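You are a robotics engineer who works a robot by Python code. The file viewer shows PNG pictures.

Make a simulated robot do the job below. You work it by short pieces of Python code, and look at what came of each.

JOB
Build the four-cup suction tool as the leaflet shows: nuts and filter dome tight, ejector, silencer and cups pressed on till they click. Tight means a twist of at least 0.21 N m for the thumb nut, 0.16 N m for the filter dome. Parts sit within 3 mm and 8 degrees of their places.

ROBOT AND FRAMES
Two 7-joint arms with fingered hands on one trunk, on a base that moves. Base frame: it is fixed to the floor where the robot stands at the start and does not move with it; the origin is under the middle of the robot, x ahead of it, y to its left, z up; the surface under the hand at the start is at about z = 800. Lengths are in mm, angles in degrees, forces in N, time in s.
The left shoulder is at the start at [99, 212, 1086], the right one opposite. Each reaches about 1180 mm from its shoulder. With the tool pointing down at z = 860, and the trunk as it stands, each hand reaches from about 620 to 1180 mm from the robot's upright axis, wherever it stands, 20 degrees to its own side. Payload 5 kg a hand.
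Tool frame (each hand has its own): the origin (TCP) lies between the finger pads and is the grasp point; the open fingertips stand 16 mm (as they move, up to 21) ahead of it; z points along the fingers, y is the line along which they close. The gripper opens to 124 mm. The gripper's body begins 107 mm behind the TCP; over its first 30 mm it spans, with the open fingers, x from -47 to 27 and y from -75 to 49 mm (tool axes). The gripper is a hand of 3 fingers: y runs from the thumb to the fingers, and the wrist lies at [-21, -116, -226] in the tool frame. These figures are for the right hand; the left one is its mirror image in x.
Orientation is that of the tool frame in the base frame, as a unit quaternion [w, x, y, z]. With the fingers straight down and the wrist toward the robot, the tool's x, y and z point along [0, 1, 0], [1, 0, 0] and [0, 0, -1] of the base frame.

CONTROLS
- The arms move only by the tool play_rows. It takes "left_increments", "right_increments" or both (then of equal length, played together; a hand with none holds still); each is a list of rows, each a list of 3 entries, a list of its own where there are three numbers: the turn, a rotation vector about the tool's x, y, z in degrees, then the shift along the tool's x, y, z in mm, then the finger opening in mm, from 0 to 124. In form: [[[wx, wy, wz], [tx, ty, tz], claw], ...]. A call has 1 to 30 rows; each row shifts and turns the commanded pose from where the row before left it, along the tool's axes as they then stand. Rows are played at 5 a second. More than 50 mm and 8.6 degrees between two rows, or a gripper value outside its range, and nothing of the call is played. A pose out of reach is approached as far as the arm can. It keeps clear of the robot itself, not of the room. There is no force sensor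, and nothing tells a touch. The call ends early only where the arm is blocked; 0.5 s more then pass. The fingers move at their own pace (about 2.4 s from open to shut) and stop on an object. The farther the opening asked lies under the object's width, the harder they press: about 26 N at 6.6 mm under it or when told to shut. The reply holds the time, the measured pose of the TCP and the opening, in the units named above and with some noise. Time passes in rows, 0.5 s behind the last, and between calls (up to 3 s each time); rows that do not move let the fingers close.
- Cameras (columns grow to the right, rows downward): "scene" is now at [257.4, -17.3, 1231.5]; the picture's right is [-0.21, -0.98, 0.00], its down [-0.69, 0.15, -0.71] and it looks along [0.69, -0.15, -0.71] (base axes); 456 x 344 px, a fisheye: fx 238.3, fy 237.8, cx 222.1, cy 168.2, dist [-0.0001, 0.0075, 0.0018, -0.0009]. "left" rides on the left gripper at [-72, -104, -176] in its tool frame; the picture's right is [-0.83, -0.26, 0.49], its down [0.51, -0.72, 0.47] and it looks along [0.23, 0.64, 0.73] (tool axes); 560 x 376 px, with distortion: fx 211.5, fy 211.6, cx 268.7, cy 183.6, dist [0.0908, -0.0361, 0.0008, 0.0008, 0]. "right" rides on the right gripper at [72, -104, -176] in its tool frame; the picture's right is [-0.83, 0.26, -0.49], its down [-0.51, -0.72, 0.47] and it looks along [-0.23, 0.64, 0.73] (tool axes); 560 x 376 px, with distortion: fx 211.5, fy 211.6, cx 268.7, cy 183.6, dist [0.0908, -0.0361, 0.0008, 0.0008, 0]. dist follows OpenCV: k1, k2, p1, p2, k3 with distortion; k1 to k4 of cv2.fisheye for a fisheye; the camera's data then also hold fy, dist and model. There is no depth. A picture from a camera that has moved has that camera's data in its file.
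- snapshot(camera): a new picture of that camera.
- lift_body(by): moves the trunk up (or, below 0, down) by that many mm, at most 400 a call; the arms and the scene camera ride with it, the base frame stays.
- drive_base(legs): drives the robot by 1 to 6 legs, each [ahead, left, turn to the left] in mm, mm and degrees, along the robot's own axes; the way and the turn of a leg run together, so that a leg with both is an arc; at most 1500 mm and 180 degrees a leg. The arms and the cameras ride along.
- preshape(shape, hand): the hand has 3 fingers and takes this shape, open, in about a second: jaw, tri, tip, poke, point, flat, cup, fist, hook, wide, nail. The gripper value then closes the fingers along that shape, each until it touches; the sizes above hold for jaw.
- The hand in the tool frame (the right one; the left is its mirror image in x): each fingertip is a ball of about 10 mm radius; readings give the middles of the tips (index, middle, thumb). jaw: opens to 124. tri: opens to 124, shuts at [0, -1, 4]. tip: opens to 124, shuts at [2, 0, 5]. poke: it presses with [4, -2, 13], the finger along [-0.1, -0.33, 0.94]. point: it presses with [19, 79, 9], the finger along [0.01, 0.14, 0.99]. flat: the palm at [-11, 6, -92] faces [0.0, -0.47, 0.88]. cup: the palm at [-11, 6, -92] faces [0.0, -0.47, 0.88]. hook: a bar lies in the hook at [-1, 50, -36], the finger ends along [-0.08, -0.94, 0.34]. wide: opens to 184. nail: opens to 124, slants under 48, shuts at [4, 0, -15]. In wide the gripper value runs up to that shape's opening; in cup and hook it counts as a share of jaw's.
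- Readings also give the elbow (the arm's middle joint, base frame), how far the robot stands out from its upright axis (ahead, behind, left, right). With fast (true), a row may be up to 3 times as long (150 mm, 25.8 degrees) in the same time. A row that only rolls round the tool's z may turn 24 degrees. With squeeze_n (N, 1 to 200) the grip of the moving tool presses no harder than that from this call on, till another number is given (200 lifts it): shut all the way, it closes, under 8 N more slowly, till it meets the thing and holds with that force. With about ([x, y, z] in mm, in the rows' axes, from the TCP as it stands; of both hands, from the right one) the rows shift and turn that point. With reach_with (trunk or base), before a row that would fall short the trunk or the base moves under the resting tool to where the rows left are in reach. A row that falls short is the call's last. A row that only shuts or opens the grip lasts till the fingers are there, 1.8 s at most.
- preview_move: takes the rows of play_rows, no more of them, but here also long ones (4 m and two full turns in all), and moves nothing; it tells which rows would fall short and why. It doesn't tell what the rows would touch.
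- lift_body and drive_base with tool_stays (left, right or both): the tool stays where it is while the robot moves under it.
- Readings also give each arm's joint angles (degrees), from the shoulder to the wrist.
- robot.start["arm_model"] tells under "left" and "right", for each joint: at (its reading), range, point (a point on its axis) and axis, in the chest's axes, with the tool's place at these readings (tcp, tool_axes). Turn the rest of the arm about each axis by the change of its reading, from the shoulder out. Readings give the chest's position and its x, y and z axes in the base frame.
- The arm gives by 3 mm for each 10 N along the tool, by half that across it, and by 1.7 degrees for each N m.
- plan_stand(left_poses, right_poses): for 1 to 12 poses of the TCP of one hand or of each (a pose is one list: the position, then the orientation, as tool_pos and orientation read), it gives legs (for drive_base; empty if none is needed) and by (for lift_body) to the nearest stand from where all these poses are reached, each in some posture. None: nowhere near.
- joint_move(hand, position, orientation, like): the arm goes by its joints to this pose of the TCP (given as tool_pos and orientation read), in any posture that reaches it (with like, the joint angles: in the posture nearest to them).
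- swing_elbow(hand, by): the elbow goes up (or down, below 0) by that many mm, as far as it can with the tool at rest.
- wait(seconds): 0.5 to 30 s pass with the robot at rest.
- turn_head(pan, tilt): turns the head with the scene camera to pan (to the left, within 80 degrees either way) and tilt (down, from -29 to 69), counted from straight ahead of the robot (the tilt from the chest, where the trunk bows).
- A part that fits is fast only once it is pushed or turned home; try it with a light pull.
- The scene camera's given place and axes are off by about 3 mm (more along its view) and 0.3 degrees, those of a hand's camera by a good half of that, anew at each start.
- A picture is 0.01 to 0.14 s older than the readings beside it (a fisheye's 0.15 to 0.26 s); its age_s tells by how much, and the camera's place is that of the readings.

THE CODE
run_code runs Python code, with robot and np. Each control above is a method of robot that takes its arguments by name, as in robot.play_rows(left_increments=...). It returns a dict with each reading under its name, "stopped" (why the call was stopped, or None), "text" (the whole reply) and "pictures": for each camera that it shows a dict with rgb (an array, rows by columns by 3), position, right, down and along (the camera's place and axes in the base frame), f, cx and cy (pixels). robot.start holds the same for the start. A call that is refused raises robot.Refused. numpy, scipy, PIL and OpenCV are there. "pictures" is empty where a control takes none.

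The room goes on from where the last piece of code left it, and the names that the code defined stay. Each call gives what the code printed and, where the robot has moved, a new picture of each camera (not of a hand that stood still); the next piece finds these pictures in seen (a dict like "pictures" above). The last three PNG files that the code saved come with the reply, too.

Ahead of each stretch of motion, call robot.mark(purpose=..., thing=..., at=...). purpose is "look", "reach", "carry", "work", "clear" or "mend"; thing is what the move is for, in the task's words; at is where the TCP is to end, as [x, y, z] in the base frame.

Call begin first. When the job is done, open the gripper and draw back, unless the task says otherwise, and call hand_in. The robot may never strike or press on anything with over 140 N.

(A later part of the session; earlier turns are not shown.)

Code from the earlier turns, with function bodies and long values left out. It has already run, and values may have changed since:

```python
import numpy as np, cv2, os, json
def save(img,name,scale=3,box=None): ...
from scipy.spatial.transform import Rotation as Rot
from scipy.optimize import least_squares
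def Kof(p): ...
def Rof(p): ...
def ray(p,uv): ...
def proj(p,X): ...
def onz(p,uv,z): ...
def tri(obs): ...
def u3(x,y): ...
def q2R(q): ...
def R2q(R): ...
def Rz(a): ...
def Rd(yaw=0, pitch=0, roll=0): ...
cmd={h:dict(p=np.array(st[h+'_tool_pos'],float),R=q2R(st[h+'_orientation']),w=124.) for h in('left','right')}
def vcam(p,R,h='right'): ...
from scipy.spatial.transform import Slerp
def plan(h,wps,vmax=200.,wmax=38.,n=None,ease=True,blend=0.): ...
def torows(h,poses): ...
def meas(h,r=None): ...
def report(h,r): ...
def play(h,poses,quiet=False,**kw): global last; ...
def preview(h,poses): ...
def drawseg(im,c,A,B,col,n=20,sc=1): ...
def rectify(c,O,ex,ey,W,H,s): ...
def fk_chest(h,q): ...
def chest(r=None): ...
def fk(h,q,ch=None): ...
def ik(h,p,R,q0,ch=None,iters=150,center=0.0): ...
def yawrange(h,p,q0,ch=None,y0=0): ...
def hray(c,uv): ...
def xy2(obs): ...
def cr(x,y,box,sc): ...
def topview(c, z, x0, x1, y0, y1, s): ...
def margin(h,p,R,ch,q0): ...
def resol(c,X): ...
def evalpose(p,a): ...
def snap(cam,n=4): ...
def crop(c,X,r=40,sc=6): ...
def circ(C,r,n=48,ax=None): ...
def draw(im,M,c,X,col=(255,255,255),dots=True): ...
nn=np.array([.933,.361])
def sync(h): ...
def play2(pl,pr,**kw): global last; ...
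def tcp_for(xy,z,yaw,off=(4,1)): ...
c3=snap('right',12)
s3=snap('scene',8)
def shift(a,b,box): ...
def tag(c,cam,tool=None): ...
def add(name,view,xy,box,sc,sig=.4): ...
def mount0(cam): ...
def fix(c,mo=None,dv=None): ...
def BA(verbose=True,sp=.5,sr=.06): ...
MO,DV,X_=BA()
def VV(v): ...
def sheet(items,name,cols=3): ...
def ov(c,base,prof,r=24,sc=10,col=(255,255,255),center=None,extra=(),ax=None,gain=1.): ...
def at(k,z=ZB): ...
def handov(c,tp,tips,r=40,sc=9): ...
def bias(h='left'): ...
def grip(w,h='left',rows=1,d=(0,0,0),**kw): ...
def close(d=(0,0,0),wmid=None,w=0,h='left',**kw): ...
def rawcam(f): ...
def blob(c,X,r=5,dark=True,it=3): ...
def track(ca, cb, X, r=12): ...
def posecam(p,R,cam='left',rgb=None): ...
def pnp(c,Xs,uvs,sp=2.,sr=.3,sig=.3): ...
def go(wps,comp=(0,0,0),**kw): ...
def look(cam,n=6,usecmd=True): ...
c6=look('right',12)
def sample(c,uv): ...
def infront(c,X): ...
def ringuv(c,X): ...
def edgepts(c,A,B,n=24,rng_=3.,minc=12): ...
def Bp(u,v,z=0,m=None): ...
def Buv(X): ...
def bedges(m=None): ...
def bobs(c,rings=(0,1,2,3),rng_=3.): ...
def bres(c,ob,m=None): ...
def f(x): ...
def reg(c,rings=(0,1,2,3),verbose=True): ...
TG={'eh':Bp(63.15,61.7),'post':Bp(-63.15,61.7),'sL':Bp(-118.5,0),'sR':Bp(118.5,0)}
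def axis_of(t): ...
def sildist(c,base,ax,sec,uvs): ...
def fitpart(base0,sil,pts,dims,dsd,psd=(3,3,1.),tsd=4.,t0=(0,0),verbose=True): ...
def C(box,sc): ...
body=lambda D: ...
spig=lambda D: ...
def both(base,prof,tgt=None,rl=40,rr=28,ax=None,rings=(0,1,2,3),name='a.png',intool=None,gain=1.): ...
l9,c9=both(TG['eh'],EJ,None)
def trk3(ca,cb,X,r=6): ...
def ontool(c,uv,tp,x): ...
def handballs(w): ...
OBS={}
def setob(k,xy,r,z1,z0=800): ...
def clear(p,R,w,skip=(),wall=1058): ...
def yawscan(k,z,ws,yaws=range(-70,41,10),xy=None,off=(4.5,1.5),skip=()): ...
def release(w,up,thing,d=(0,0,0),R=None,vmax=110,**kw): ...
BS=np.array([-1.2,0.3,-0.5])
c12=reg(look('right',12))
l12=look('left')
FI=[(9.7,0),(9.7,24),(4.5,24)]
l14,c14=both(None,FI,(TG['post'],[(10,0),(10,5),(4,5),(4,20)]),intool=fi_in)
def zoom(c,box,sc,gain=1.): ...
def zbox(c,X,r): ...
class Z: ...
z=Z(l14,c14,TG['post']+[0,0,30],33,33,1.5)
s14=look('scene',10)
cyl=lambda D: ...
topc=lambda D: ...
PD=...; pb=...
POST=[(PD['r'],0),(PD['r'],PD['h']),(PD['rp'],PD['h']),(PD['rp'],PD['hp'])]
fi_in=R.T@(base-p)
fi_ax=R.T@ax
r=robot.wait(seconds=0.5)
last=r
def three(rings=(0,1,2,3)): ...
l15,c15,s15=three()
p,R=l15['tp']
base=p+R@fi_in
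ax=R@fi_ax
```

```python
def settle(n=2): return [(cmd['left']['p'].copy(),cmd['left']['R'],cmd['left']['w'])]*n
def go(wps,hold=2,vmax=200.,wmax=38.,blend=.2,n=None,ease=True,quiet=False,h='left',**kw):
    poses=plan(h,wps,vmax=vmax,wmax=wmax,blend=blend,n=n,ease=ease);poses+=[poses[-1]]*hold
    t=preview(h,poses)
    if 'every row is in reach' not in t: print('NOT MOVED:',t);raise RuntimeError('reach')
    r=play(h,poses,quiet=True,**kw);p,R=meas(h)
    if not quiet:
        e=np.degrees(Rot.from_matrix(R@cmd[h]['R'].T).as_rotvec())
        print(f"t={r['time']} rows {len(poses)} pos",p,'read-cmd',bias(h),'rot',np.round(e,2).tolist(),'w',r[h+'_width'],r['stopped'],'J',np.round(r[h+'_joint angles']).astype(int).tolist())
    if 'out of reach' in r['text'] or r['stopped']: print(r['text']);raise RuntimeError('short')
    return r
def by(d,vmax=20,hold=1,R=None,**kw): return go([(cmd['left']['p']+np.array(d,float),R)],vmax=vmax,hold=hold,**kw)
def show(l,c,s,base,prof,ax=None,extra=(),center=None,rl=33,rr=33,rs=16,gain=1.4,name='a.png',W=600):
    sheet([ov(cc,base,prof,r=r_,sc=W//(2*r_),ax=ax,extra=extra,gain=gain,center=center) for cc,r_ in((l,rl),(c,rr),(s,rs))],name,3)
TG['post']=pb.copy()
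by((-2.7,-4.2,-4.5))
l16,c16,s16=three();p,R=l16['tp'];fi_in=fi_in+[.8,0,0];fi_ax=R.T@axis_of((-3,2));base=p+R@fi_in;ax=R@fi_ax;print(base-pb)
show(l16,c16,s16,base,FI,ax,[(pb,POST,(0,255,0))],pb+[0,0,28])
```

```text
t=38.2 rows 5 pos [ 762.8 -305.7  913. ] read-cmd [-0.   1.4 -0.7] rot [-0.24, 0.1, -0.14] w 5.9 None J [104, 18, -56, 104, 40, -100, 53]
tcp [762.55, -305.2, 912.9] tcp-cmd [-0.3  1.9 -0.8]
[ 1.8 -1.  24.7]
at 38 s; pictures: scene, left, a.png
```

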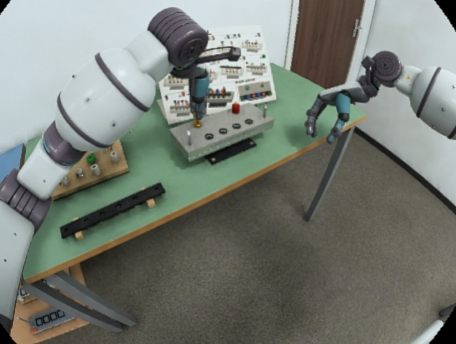

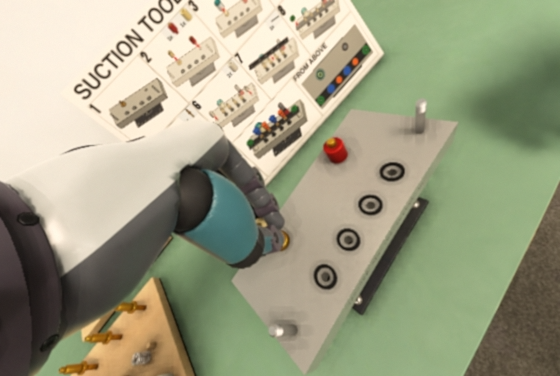

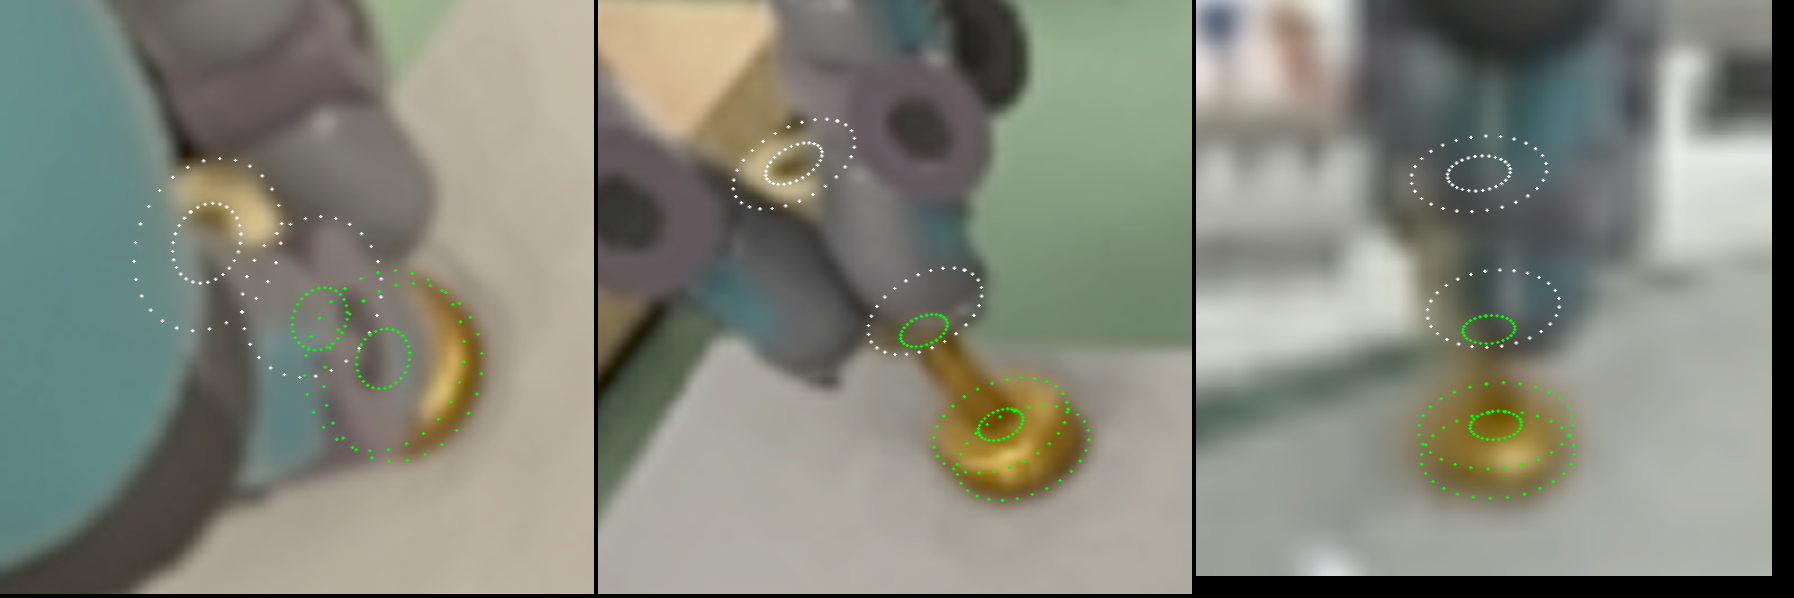

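```python
p0=cmd['left']['p'].copy()
go([(p0+[-1.4,.4,-1.5],None),(p0+[-1.4,.4,-10],None)],vmax=18,blend=.05,hold=1)
l17,c17,s17=three();p,R=l17['tp'];base=p+R@fi_in;ax=R@fi_ax;print(base-pb,last['left_fingertips'])
show(l17,c17,s17,base,FI,ax,[(pb,POST,(0,255,0))],pb+[0,0,22])
```

```text
t=39.5 rows 6 pos [ 760.9 -306.2  904.2] read-cmd [-0.5  0.5  0.5] rot [-0.32, 0.03, -0.07] w 5.6 None J [103, 19, -56, 104, 40, -99, 53]
tcp [761.02, -305.54, 903.36] tcp-cmd [-0.4  1.1 -0.3]
[ 0.3 -1.4 15.2] [[-8.9, 2.5, 3.6], [16.3, 16.4, 5.4], [0.4, -13.4, 3.1]]
at 40 s; pictures: scene, left, a.png
```

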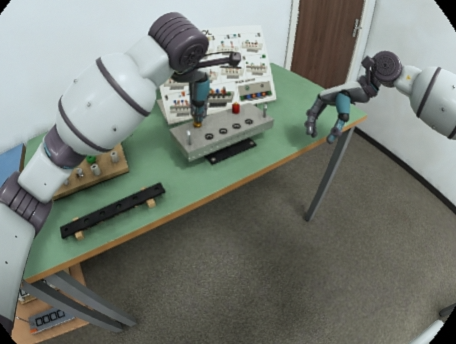

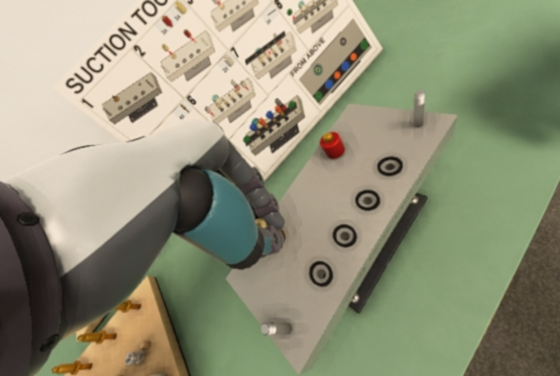

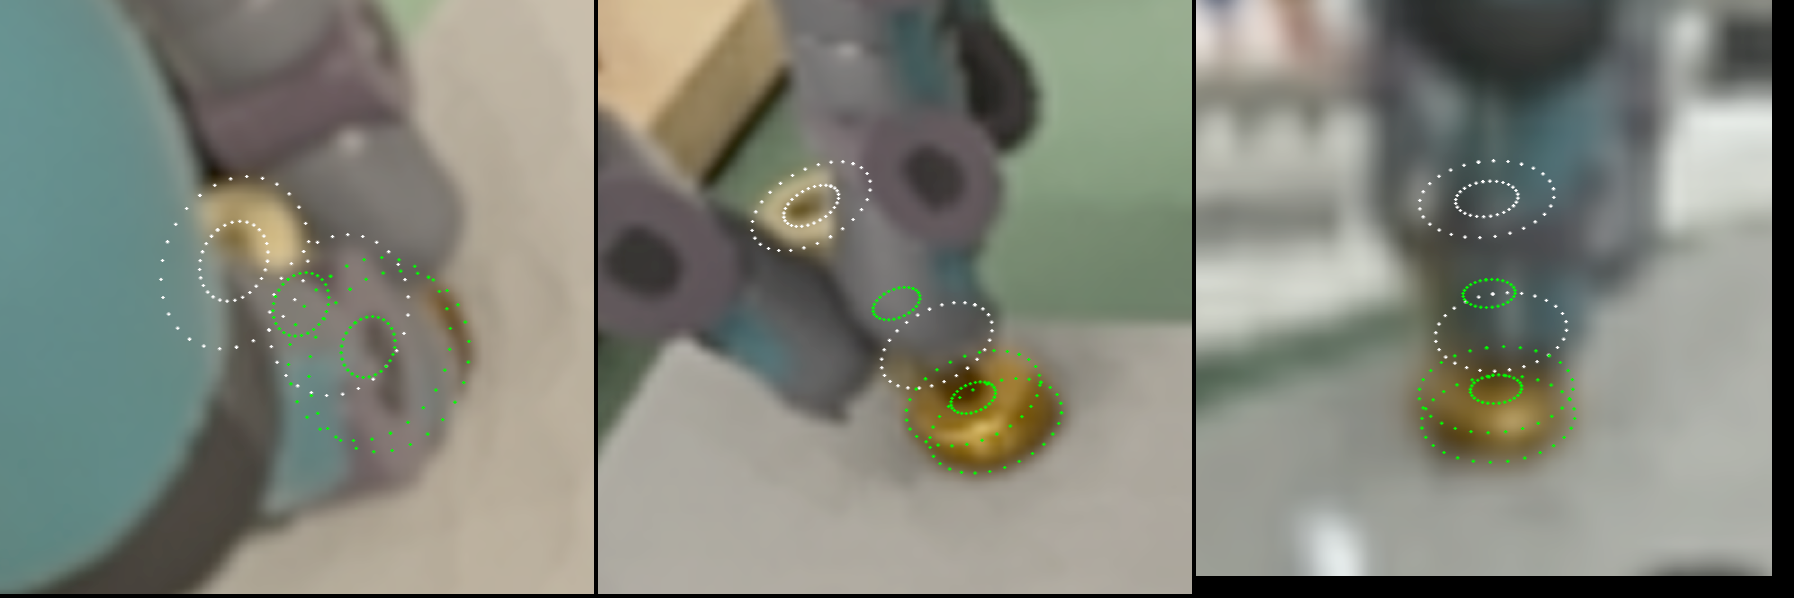

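```python
by((0,.2,-10.4),vmax=22,hold=0)
release(32,34,'filter element')
c18=reg(look('right',12));s18=look('scene',12)
g=tcp_for(X_['dome'],850,20,(4,0))-BS
robot.mark(purpose='reach',thing='filter dome',at=g.round().tolist())
r=go([((785,-220,950),Rd(-3),42),((850,-90,945),Rd(10),52),(g+[-6,-8,62],Rd(20),56),(g+[0,0,36],Rd(20),56),(g,Rd(20),56)],vmax=170,blend=.15,hold=1,squeeze_n=200)
l18=look('left')
DO=[(17.2,0),(17.8,37)]
sheet([ov(l18,at('dome',818),DO,r=44,sc=9),ov(c18,pb+[0,0,5.3],FI,r=28,sc=14,extra=[(pb,POST[:2],(0,255,0))])],'a.png',2)
print(last['left_fingertips'])
```

```text
t=41.0 rows 5 pos [ 760.2 -305.9  895.3] read-cmd [-1.2  0.6  2. ] rot [-0.25, -0.06, -0.23] w 4.9 None J [103, 19, -57, 105, 40, -98, 53]
released t 43.4 [ 761.6 -305.6  928.2] 33.4 None
reg right [0.2, -0.83, 0.25, 0.06, 0.02, 0.02] n 118 in 114 rings 4
t=47.0 rows 17 pos [958.1   9.5 850.5] read-cmd [-1.  -1.2  0. ] rot [-0.06, 0.32, -0.05] w 55.0 None J [104, 31, -51, 77, 35, -87, 50]
[[-8.1, 36.6, 5.2], [16.0, 37.1, 4.7], [0.3, -38.5, 3.0]]
at 47 s; pictures: scene, left, a.png
```

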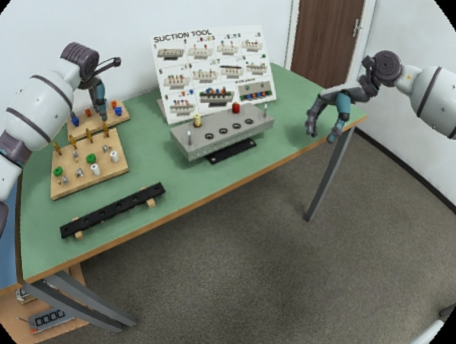

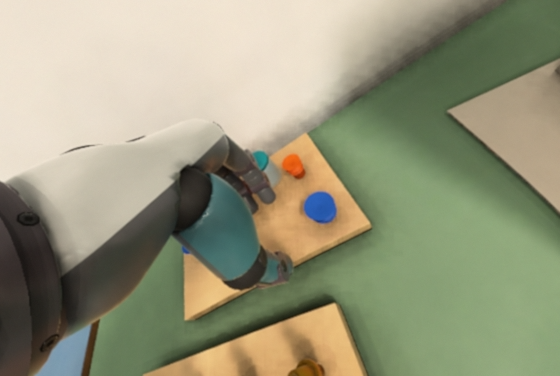

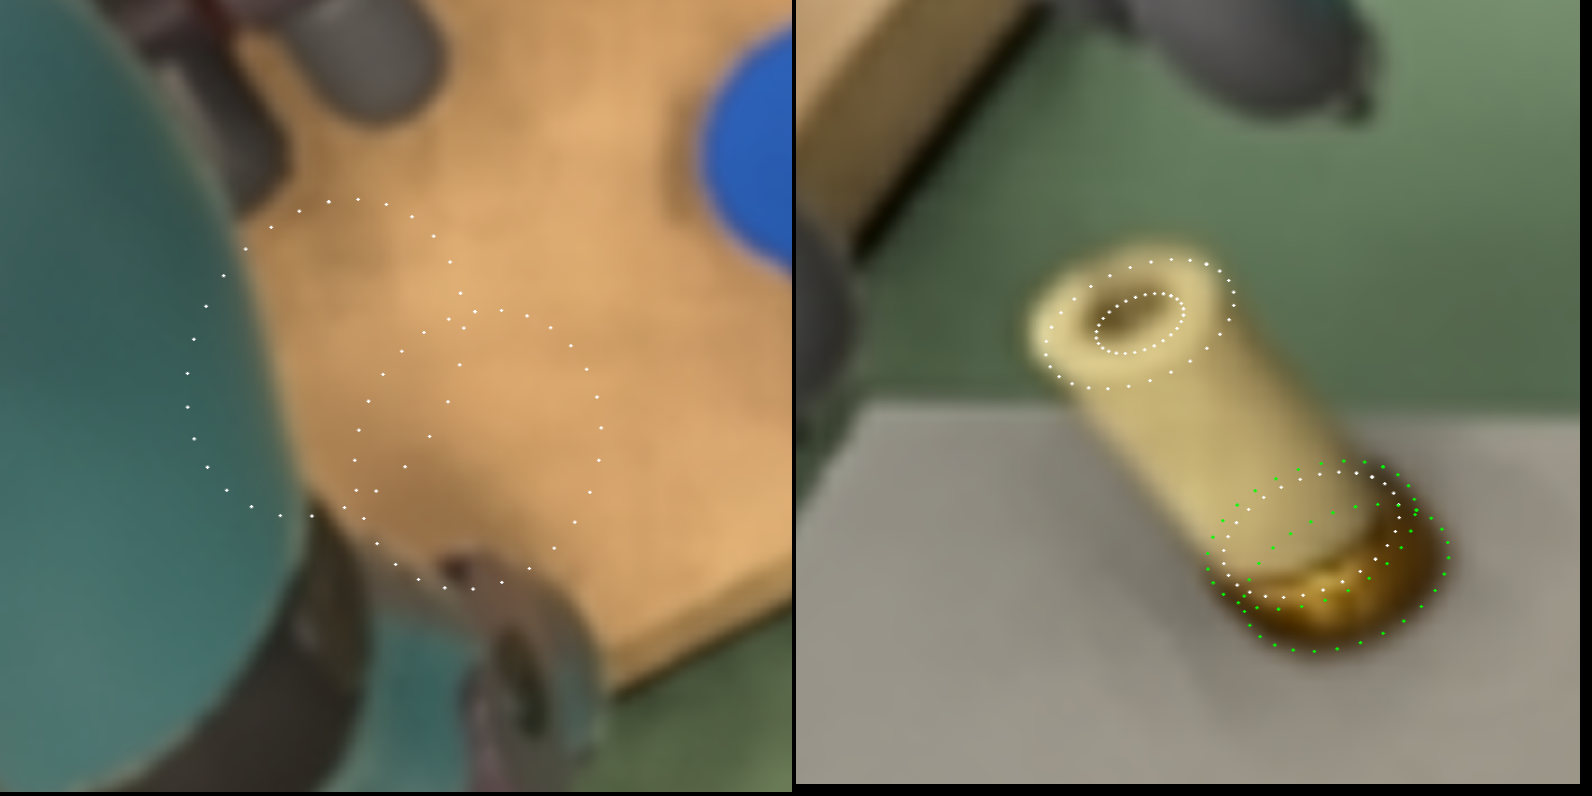

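```python
c19=look('right',12);s19=look('scene',12)
ims=[]
for nm,c in(('c3 t10',c3),('c6 t18',c6),('c9 t22',c9),('c12 t27',c12),('c14 t36',c14),('now',c19)):
    a=zoom(c,(55,0,155,40),5);cv2.putText(a,nm,(5,190),0,.8,(255,0,0),2);ims.append(a)
sheet(ims,'a.png',3)
sheet([zoom(l12,(180,100,400,260),4),zoom(l18,(180,100,400,260),4),zoom(s19,(55,70,145,150),8),zoom(s3,(55,70,145,150),8)],'b.png',2)
```

```text
at 47 s; pictures: a.png, b.png
```

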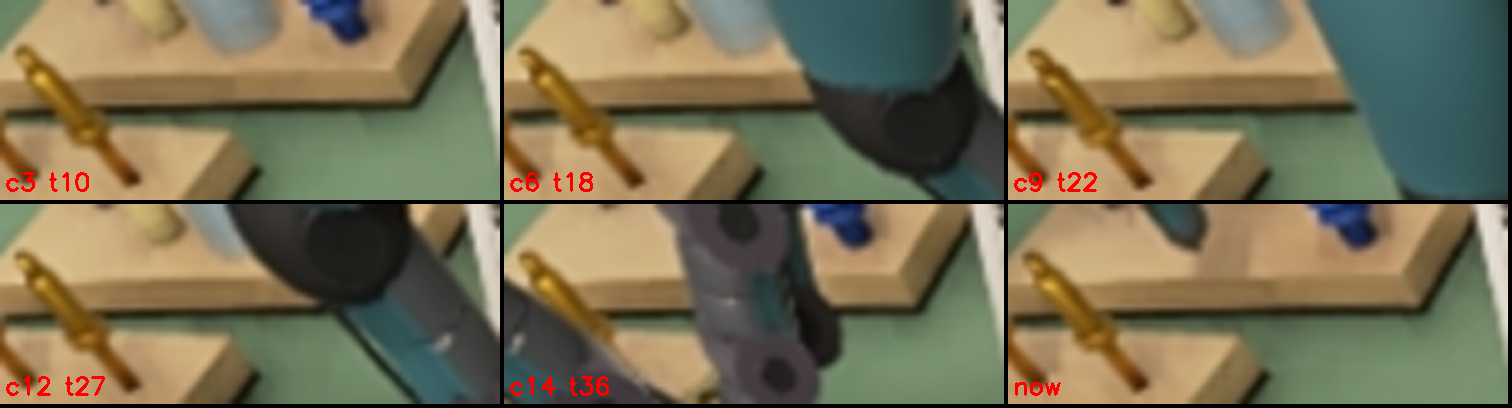

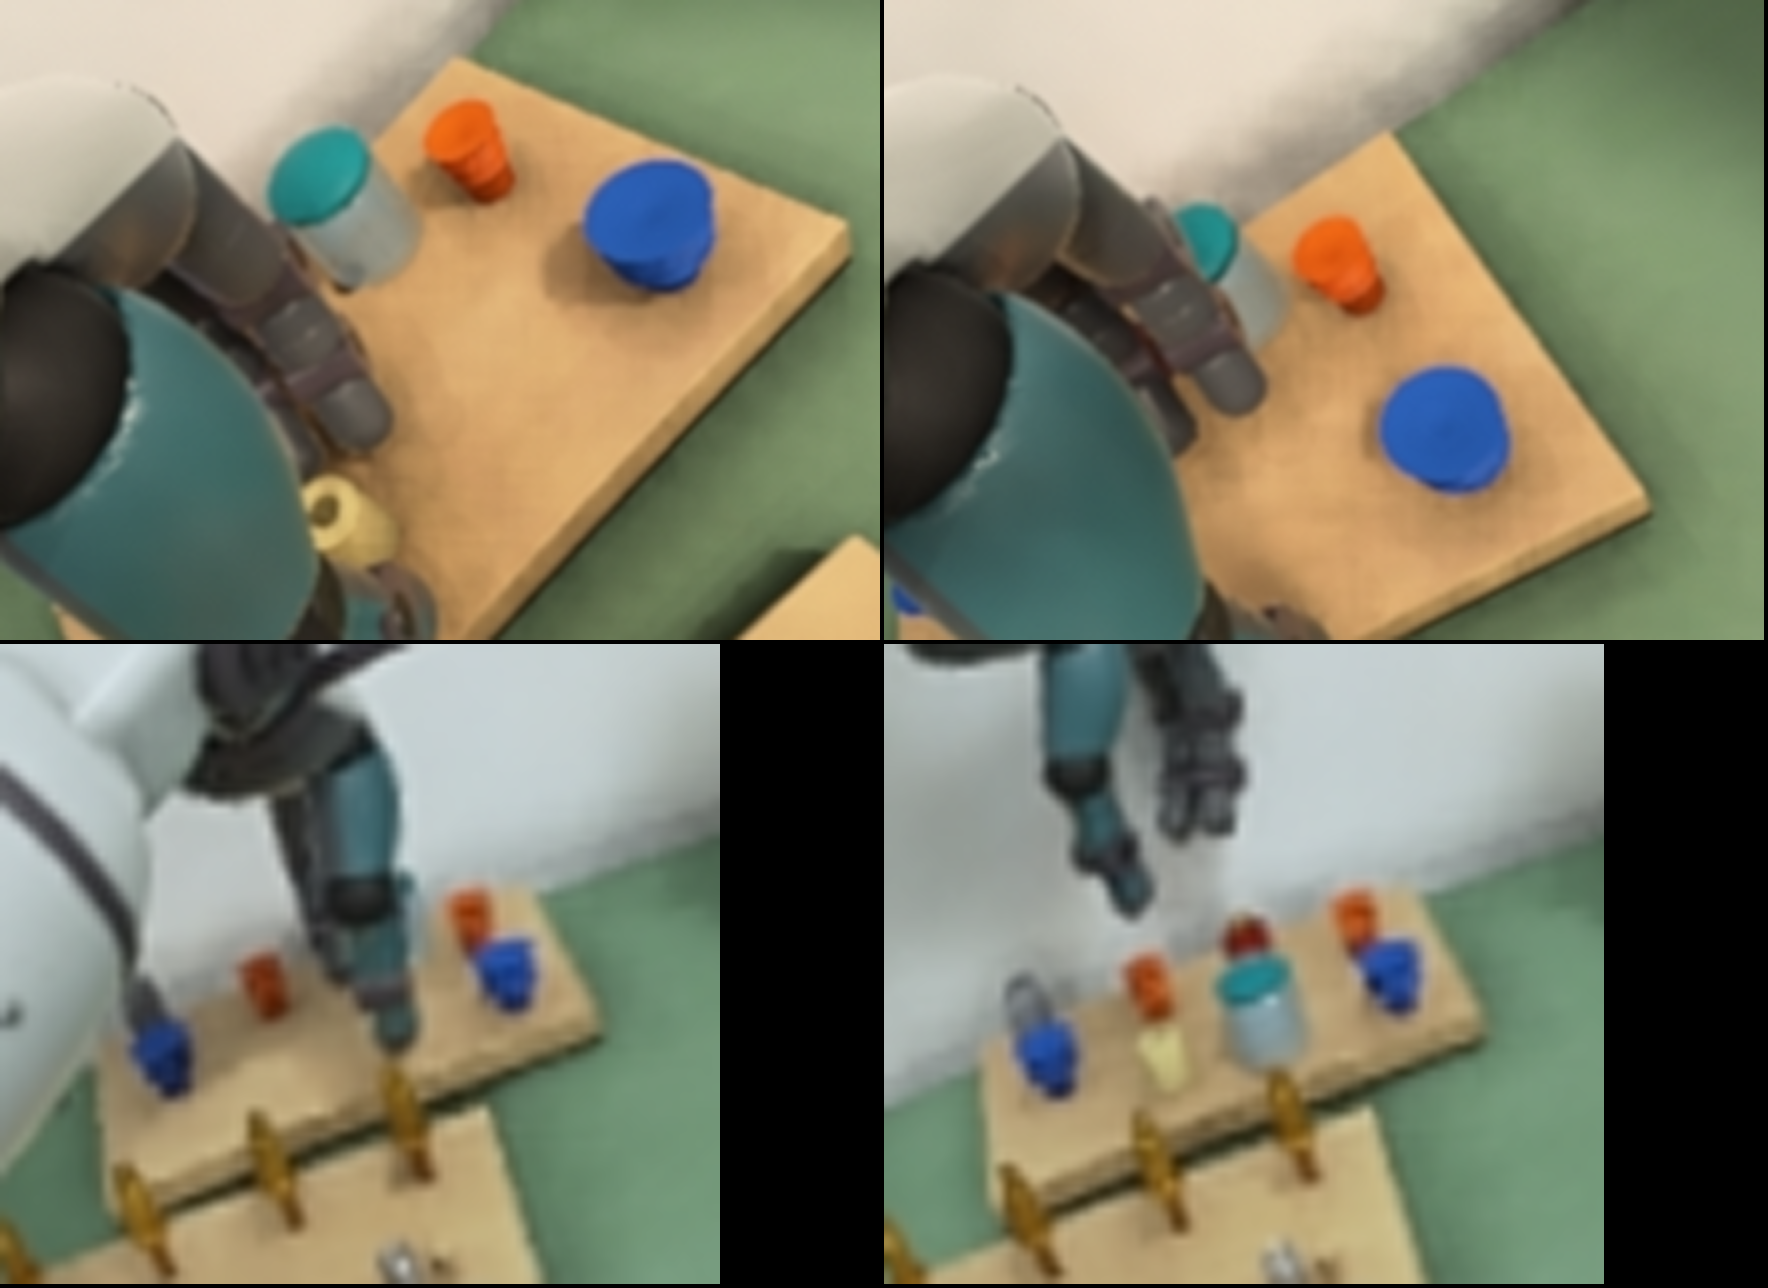

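```python
A=lambda *ps:[cr(x,y,(180,100),4) for x,y in ps]
B_=lambda *ps:[cr(x-884,y,(180,100),4) for x,y in ps]
cap=lambda D:[(D['rc'],D['hc']-3),(D['rc'],D['hc'])];bod=lambda D:[(D['r'],0),(D['r'],D['hc']-3)]
l3v=VV('l3');Q=C((215,150),6)
b0,a0,DD=fitpart(at('dome',818),[(l3v,cap,Q((752,660),(790,575),(870,547),(950,580),(1010,690),(990,765),(910,797),(820,775))),(l3v,bod,Q((1036,740),(1005,805),(945,830),(890,812)))],[],dict(rc=17.5,hc=39,r=17),dict(rc=2,hc=2,r=2),psd=(.7,.7,.3),tsd=.05)
base,ax,D=fitpart([1040,30,818],[(l12,cap,A((269,195),(290,148),(335,126),(368,150),(360,195),(310,226))),(l12,bod,A((422,230),(405,270),(365,289),(400,192))),(l18,cap,B_((1207,203),(1238,235),(1230,268))),(l18,bod,B_((1287,305),(1272,340)))],[],DD,dict(rc=.2,hc=.3,r=.2),psd=(20,20,.5),tsd=1.)
DO=[(DD['r'],0),(DD['rc'],DD['hc']-3),(DD['rc'],DD['hc'])]
X_['dome']=base+[0,0,40];setob('dome',base,17.5,858);del OBS['filt'];setob('filtB',pb,10,899)
sheet([ov(l12,base,DO,r=30,sc=12),ov(l18,base,DO,r=30,sc=12)],'a.png',2)
print(base[:2]@nn,clear(*l18['tp'],55))
yawscan('dome',850,(30,50),range(-70,21,10),off=(4,0))
yawscan('dome',853,(30,46),range(-50,1,5),off=(4,0))
```

```text
base [956.87, 14.76, 818.01] tilt [0. 0.] sd [0.42, 0.18, 0.3, 0.05, 0.05] {'rc': 17.3, 'hc': 40.2, 'r': 16.8} res [ 0.2 -0.2  0.3 -0.2 -0.4  0.5 -0.5  0.4  0.3 -0.2  0.3 -0.6]
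base [1041.07, 28.0, 817.81] tilt [-0.7 -0.7] sd [0.7, 0.43, 0.48, 0.81, 0.7] {'rc': 17.3, 'hc': 40.0, 'r': 16.7} res [-0.6 -0.1 -0.  -0.4  0.5  0.   0.1  0.2  0.   0.1  0.5  0.1 -0.  -0.7 -0.3]
981.4289445249947 (2.2, 'dome')
dome [(-70, -10.0, 'orR'), (-60, -6.0, 'orR'), (-50, -0.8, 'orR'), (-40, 3.8, 'orR'), (-30, 8.4, 'orR'), (-20, 6.9, 'wall'), (-10, 1.7, 'wall'), (0, -1.5, 'wall'), (10, -2.8, 'wall'), (20, -2.0, 'wall')]
dome [(-50, -0.4, 'orR'), (-45, 1.6, 'orR'), (-40, 3.8, 'orR'), (-35, 6.1, 'orR'), (-30, 8.5, 'orR'), (-25, 10.9, 'orR'), (-20, 8.4, 'wall'), (-15, 5.7, 'wall'), (-10, 3.4, 'wall'), (-5, 1.7, 'wall'), (0, 0.4, 'wall')]
at 47 s; pictures: a.png
```

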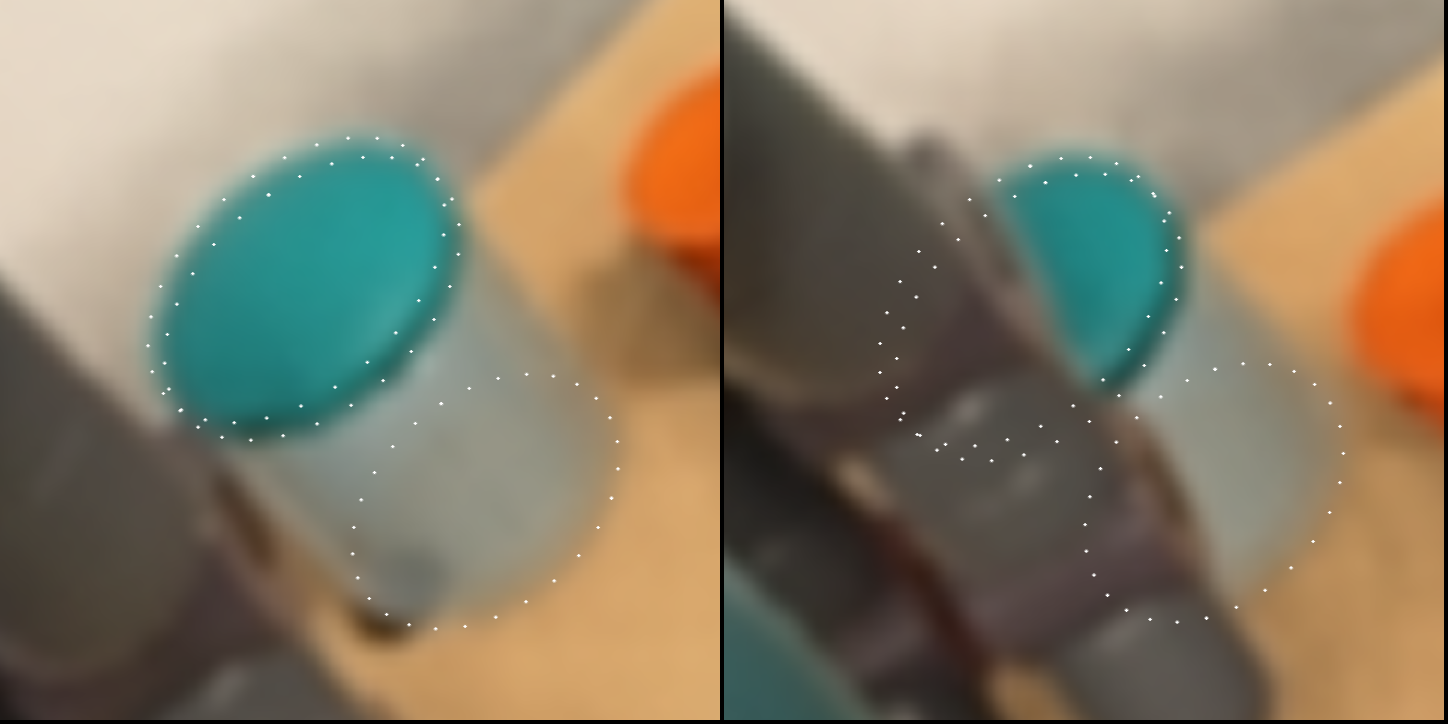

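```python
def plan(h,wps,vmax=200.,wmax=38.,n=None,ease=True,blend=0.):
    p=cmd[h]['p'].copy();R=cmd[h]['R'].copy();w=cmd[h]['w']
    Ps=[p];Rs=[R];Ws=[w];Vs=[]
    for a in wps:
        a=tuple(a)+(None,)*(4-len(a))
        Ps.append(np.array(a[0],float) if a[0] is not None else Ps[-1]);Rs.append(a[1] if a[1] is not None else Rs[-1]);Ws.append(a[2] if a[2] is not None else Ws[-1]);Vs.append(a[3] or vmax)
    T=[0]
    for i in range(1,len(Ps)):
        ang=np.degrees(np.linalg.norm(Rot.from_matrix(Rs[i-1].T@Rs[i]).as_rotvec()))
        T.append(T[-1]+max(np.linalg.norm(Ps[i]-Ps[i-1])/Vs[i-1],ang/wmax,1e-3))
    T=np.array(T);tot=T[-1];ramp=min(0.4,tot) if ease else 0
    if n is None: n=max(1,int(np.ceil((tot+ramp)*5-1e-6)))
    tt=np.linspace(0,tot+ramp,n+1)
    def s(t):
        if ramp==0: return t
        if t<ramp: return t*t/(2*ramp)
        if t>tot: return tot-(tot+ramp-t)**2/(2*ramp)
        return t-ramp/2
    ss=np.clip([s(t) for t in tt],0,tot);ss[-1]=tot
    sl=Slerp(T,Rot.from_matrix(np.array(Rs)));Pa=np.array(Ps)
    at_=lambda x:np.array([np.interp(x,T,Pa[:,k]) for k in range(3)])
    poses=[]
    for x in ss[1:]:
        b=min(blend,x,tot-x)
        poses.append((np.mean([at_(x+d) for d in np.linspace(-b,b,9)],axis=0) if b>0 else at_(x),sl(x).as_matrix(),float(np.interp(x,T,Ws))))
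    return poses
def pathclear(wps,skip=(),lag=0.,**kw):
    poses=[(cmd['left']['p'],cmd['left']['R'],cmd['left']['w'])]+plan('left',wps,**kw);out=[]
    for a,b in zip(poses[:-1],poses[1:]):
        for t in(.33,.66,1): out.append(clear(a[0]*(1-t)+b[0]*t,b[1],max(b[2],10),skip)+(np.round(b[0]).tolist(),))
    return min(out)
g=tcp_for(X_['dome'],851,-27,(4,0))-BS;p0=cmd['left']['p'].copy()
wps=[(p0+[-4,-1,30],Rd(16),54,90),(p0+[10,2,58],Rd(5),52),(g+[0,0,52],Rd(-27),50),(g+[0,0,28],None,50,60),(g,None,50,70)]
print(pathclear(wps,vmax=150,blend=.15))
robot.mark(purpose='mend',thing='filter dome (stands further back than before)',at=g.round().tolist())
go(wps,vmax=150,blend=.15,hold=1)
l19=look('left')
sheet([ov(l19,base,DO,r=44,sc=9)],'a.png',1)
```

```text
(1.9, 'dome', [959.0, 11.0, 855.0])
t=50.1 rows 15 pos [1039.    26.6  851.9] read-cmd [-1.5  2.5  0.4] rot [-0.02, 0.26, -0.07] w 50.9 None J [111, 24, -46, 45, 63, -69, -17]
at 50 s; pictures: scene, left, a.png
```

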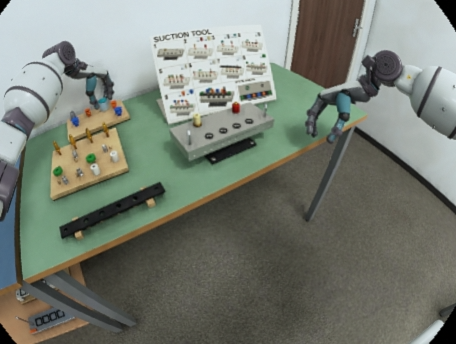

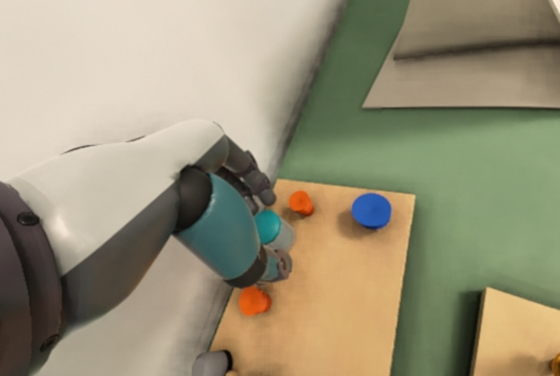

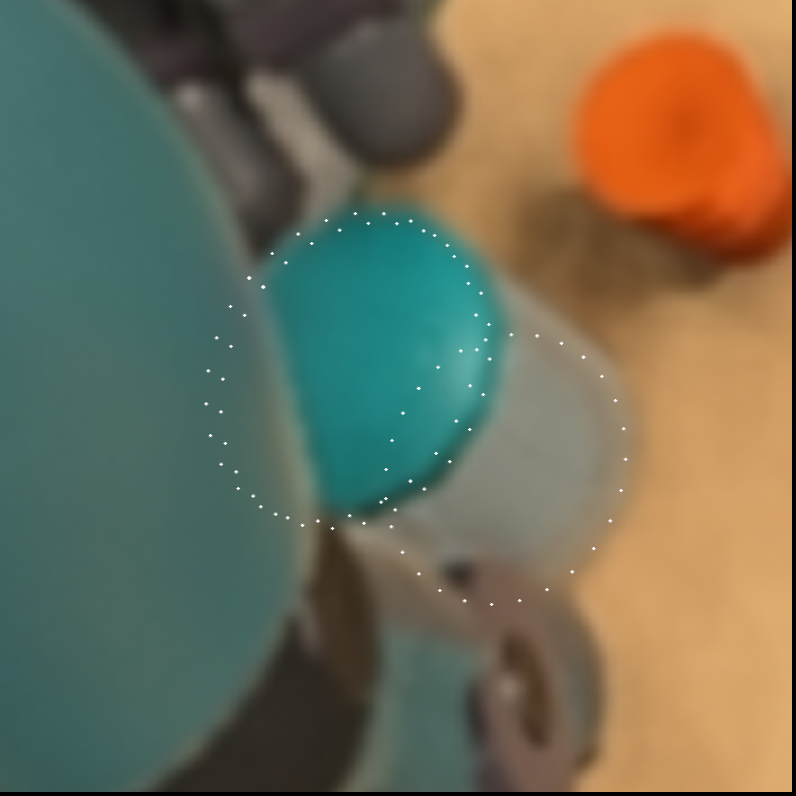

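```python
def intool(l,X,duv=(0,0)):
    Y=onz(l,proj(l,np.array(X,float))+duv,X[2]);p,R=l['tp'];return R.T@(Y-p)
it=intool(l19,base+[0,0,38.5],(1.5,-.8));print(it)
d=cmd['left']['R']@np.array([it[0]-4,it[1]-0,0]);print(d)
close(d,46,squeeze_n=200)
l20=look('left');zg=l20['tp'][0][2]
del OBS['dome']
p0=cmd['left']['p'].copy()
do_in=np.array([4,.5,zg-818]);print(do_in)
hv=tcp_for(pb,868.5+31+7+do_in[2],35,do_in[:2])-np.array([-1,1.5,-.5])
robot.mark(purpose='carry',thing='filter dome',at=(hv-[0,0,34]).round().tolist())
go([(p0+[0,0,35],None,None,100),(p0+[-8,-4,70],Rd(-24)),((900,-40,965),Rd(0)),((800,-190,975),Rd(22)),(hv+[2,10,25],Rd(35)),(hv,None,None,70)],vmax=170,blend=.16,hold=3)
l21,c21,s21=three();p,R=l21['tp'];base=p+R@do_in;print(base-pb,last['left_fingertips'])
show(l21,c21,s21,base,DO,None,[(pb+[0,0,6.5],FI,(0,255,0))],pb+[0,0,48],rl=48,rr=45,rs=22)
```

```text
[ 0.7  0.9 -4. ]
[-0.7 -3.4  0. ]
t=51.8 closed pos [1038.9   22.1  853.8] bias [-0.9  1.3  2.3] w 26.7 tips [[-9.0, 19.3, 4.4], [15.0, 23.1, 4.1], [-0.2, -27.4, 4.1]] None
[ 4.   0.5 34.9]
t=56.5 rows 23 pos [ 767.8 -302.7  942.8] read-cmd [-2.1  1.3  0.9] rot [-0.05, 0.15, -0.28] w 23.4 None J [131, 16, -86, 95, 60, -108, 107]
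tcp [768.74, -304.05, 941.71] tcp-cmd [-1.2 -0.  -0.2]
[-0.2 -1.5 38.3] [[-9.5, 17.8, 4.2], [15.5, 22.1, 5.3], [-0.2, -23.5, 4.6]]
at 57 s; pictures: scene, left, a.png
```

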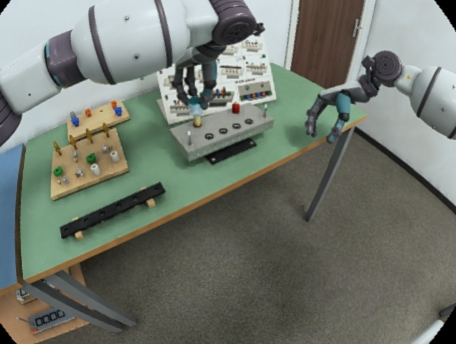

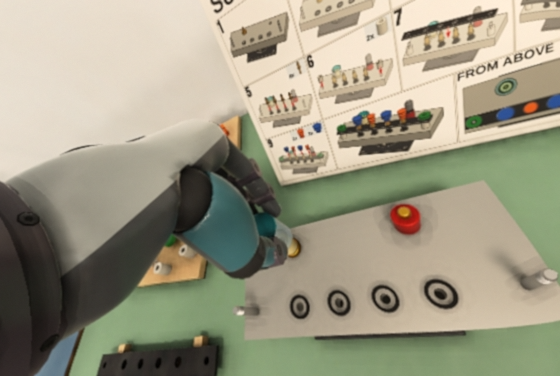

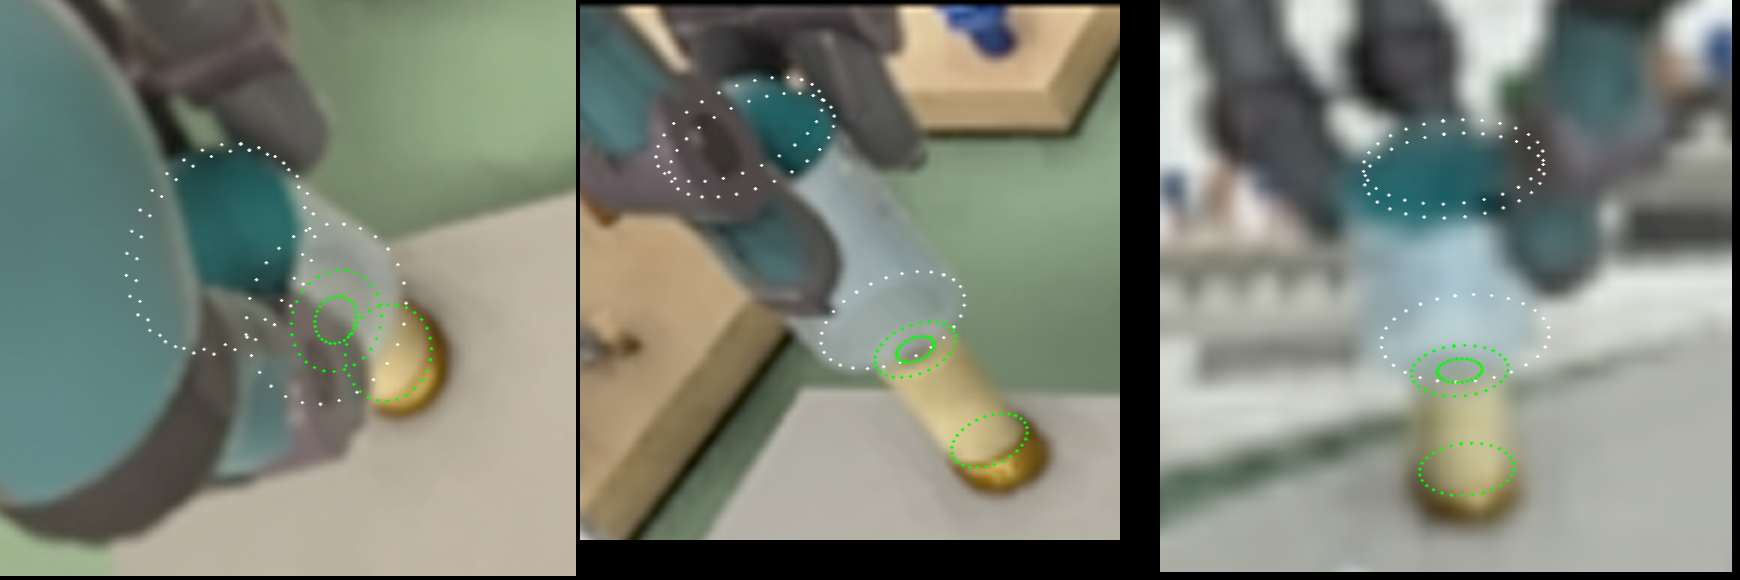

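```python
DS=np.zeros(6)
def reg(c,rings=(0,1,2,3),verbose=True):
    src=c['src'] if 'src' in c else c;cam=src['cam'];d=(np.zeros(6) if cam=='left' else DV['c6'].copy() if cam=='right' else DS.copy());d0=d.copy()
    sg=np.array([1.2,1.2,1.2,.12,.12,.12])
    for rg in((3.5,2.) if cam!='scene' else (1.5,1.5)):
        ob=bobs(fix(src,MO,d),rings if cam!='scene' else (),rg)
        s=least_squares(lambda d:np.r_[(d-d0)/sg,bres(fix(src,MO,d),ob)],d,loss='cauchy',f_scale=1.5);d=s.x
    e=s.fun[6:]
    if verbose or (np.abs(e)<1.5).sum()<30: print('reg',cam,np.round(d-d0,2).tolist(),'n',len(e),'in',int((np.abs(e)<1.5).sum()),'rings',len(ob[0]))
    f=fix(src,MO,d);f['src']=src
    if 'tp' in src: f['tp']=(src['tp'][0]+d[:3],Rot.from_rotvec(np.radians(d[3:])).as_matrix()@src['tp'][1])
    return f
def three(rings=(0,1,2,3)):
    l=reg(look('left'),rings,False);c=reg(look('right',12),rings,False);s=reg(look('scene',12),rings,False)
    print('tcp',np.round(l['tp'][0],2).tolist(),'tcp-cmd',l['tp'][0]-cmd['left']['p']);return l,c,s
class Z:
    def __init__(s,cams,X,rs=(32,32,16),gain=1.3,name='b.png',W=640):
        s.b=[zbox(c,X,r) for c,r in zip(cams,rs)];s.s=[W//(2*r) for r in rs];ims=[zoom(c,b,k,gain) for c,b,k in zip(cams,s.b,s.s)]
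        s.off=max(a.shape[1] for a in ims)+4;sheet(ims,name,len(ims))
    def P(s,i,ps): return [cr(x-i*s.off,y,s.b[i],s.s[i]) for x,y in ps]
    def L(s,*ps): return s.P(0,ps)
    def R(s,*ps): return s.P(1,ps)
    def S(s,*ps): return s.P(2,ps)
s21=reg(s21)
z=Z((l21,c21,s21),pb+[0,0,52],(40,40,20))
```

```text
reg scene [-0.05, 0.19, 0.42, -0.06, 0.03, -0.06] n 103 in 96 rings 0
at 57 s; pictures: b.png
```

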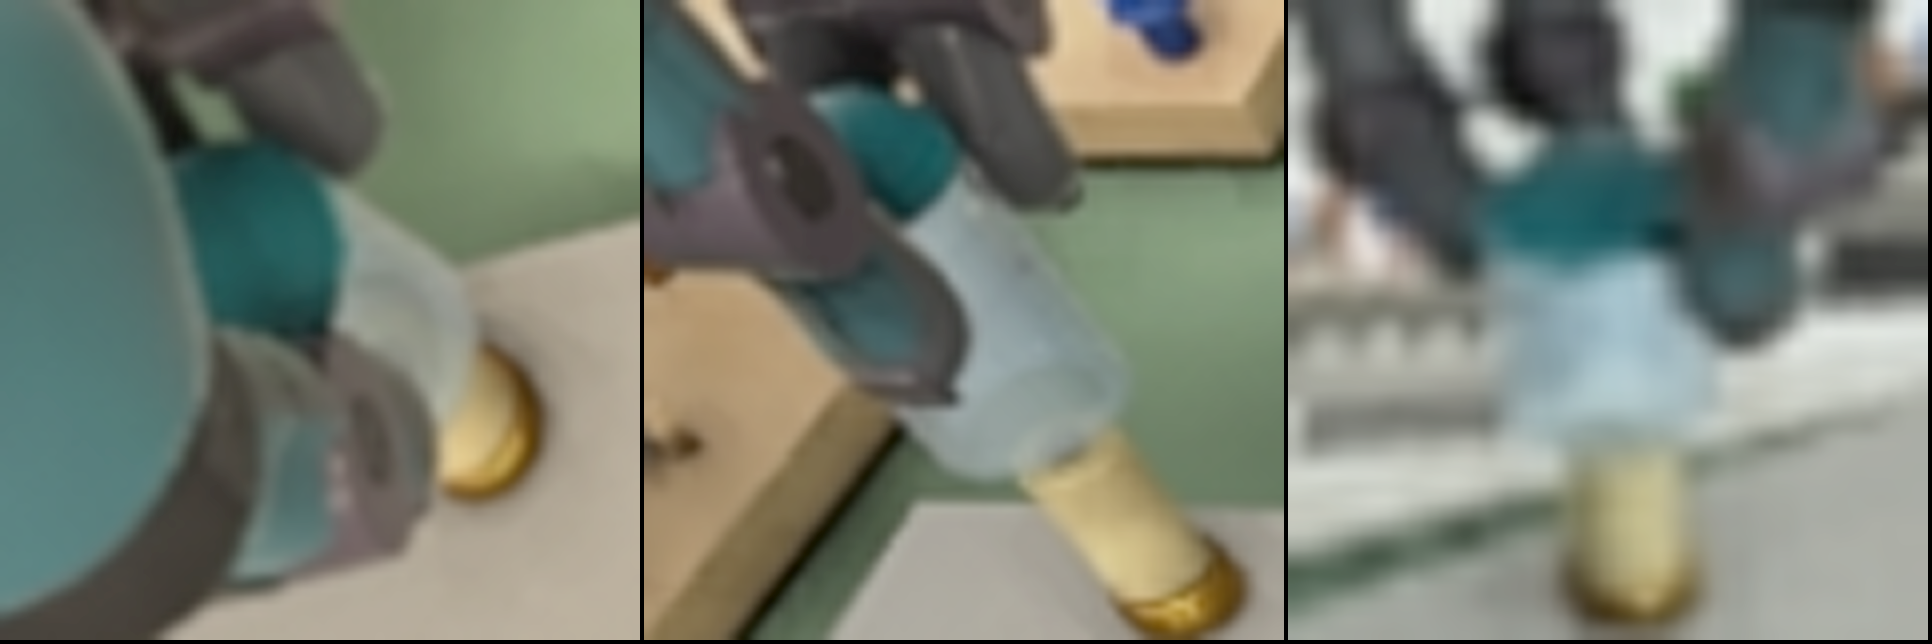

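```python
p,R=l21['tp']
base,ax,D=fitpart(p+R@do_in,[(l21,cap,z.L((215,148),(265,141),(312,165))),(l21,bod,z.L((400,225),(462,280),(478,335))),
 (c21,cap,z.R((850,85),(900,95),(945,125))),(c21,bod,z.R((1060,255),(1125,360),(1125,410),(985,480),(945,467),(900,415),(810,340))),
 (s21,bod,z.S((1488,290),(1497,400),(1718,385))),(s21,cap,z.S((1480,215)))],[],DD,dict(rc=.3,hc=.4,r=.4),psd=(3,3,1),tsd=4)
do_in=R.T@(base-p);do_ax=R.T@ax;print('in tool',do_in,np.round(do_ax,3).tolist(),'rel',base-pb)
show(l21,c21,s21,base,DO,ax,[(pb+[0,0,6.5],FI,(0,255,0))],pb+[0,0,52],rl=40,rr=40,rs=20,W=640)
# turning range here
def turnposes(p,R,piv,ang,dz,w,step=20):
    n=max(1,int(np.ceil(abs(ang)/step)));out=[]
    for i in range(1,n+1):
        t=i/n;Q=Rz(ang*t);out.append((piv+Q@(p-piv)+[0,0,dz*t],Q@R,w))
    return out
pp=cmd['left']['p']-[0,0,32];R_=cmd['left']['R']
print(preview('left',[(pp,R_,0)]+turnposes(pp,R_,pb,-240,-3,0,10)))
print(last['text'][-900:])
```

```text
base [767.44, -297.58, 906.23] tilt [-2.  -1.7] sd [0.4, 0.52, 0.45, 0.99, 1.54] {'rc': 17.4, 'hc': 40.1, 'r': 18.0} res [-0.6  0.1  0.2 -0.2  0.   0.1  0.5 -0.6  0.2  1.3 -0.1  0.1 -0.1  0.  -0.3  1.6  0.2  0.  -0.1  0.7]
in tool [ 6.   2.7 35.5] [-0.004, -0.048, -0.999] rel [ 0.4  1.4 37.7]
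every row is in reach
left fingertips at the last pose, as now bent (base frame): [[757.0, -277.0, 904.0], [742.0, -298.0, 903.0], [791.0, -303.0, 904.0]]
on: [-0.001, 0.464, 0.886, -0.001]
left_width: 23.4
left_shape: jaw
left_fingertips: [[-9.5, 17.8, 4.2], [15.5, 22.1, 5.3], [-0.2, -23.5, 4.6]]
left_joint angles: [131.2, 15.9, -85.8, 95.4, 59.9, -108.4, 106.6]
left_elbow: [541.8, 76.9, 1124.4]
right_tool_pos: [656.3, -612.9, 876.7]
right_orientation: [-0.307, 0.616, 0.724, 0.049]
right_width: 50.7
right_shape: jaw
right_fingertips: [[7.5, 33.7, 4.8], [-14.9, 35.0, 5.0], [-0.6, -36.2, 2.5]]
right_joint angles: [125.3, 78.1, -88.9, 101.9, -66.9, 64.6, -160.1]
right_elbow: [220.9, -910.6, 1083.0]
left joints allow a turn about the tool's z of: [250.0, -100.0]
trunk travel left (down, up): [-272.0, 291.0]
robot x, y, heading: [-16.6, -241.5, 0.6]
stands out: [844.0, 298.0, 379.0, 748.0]
chest position: [64.9, -239.3, 1096.1]
chest axes: [[0.806, 0.0085, -0.5919], [-0.0105, 0.9999, 0.0], [0.5919, 0.0062, 0.806]]
head pan, tilt: [-12.3, 44.9]
at 57 s; pictures: scene, a.png
```

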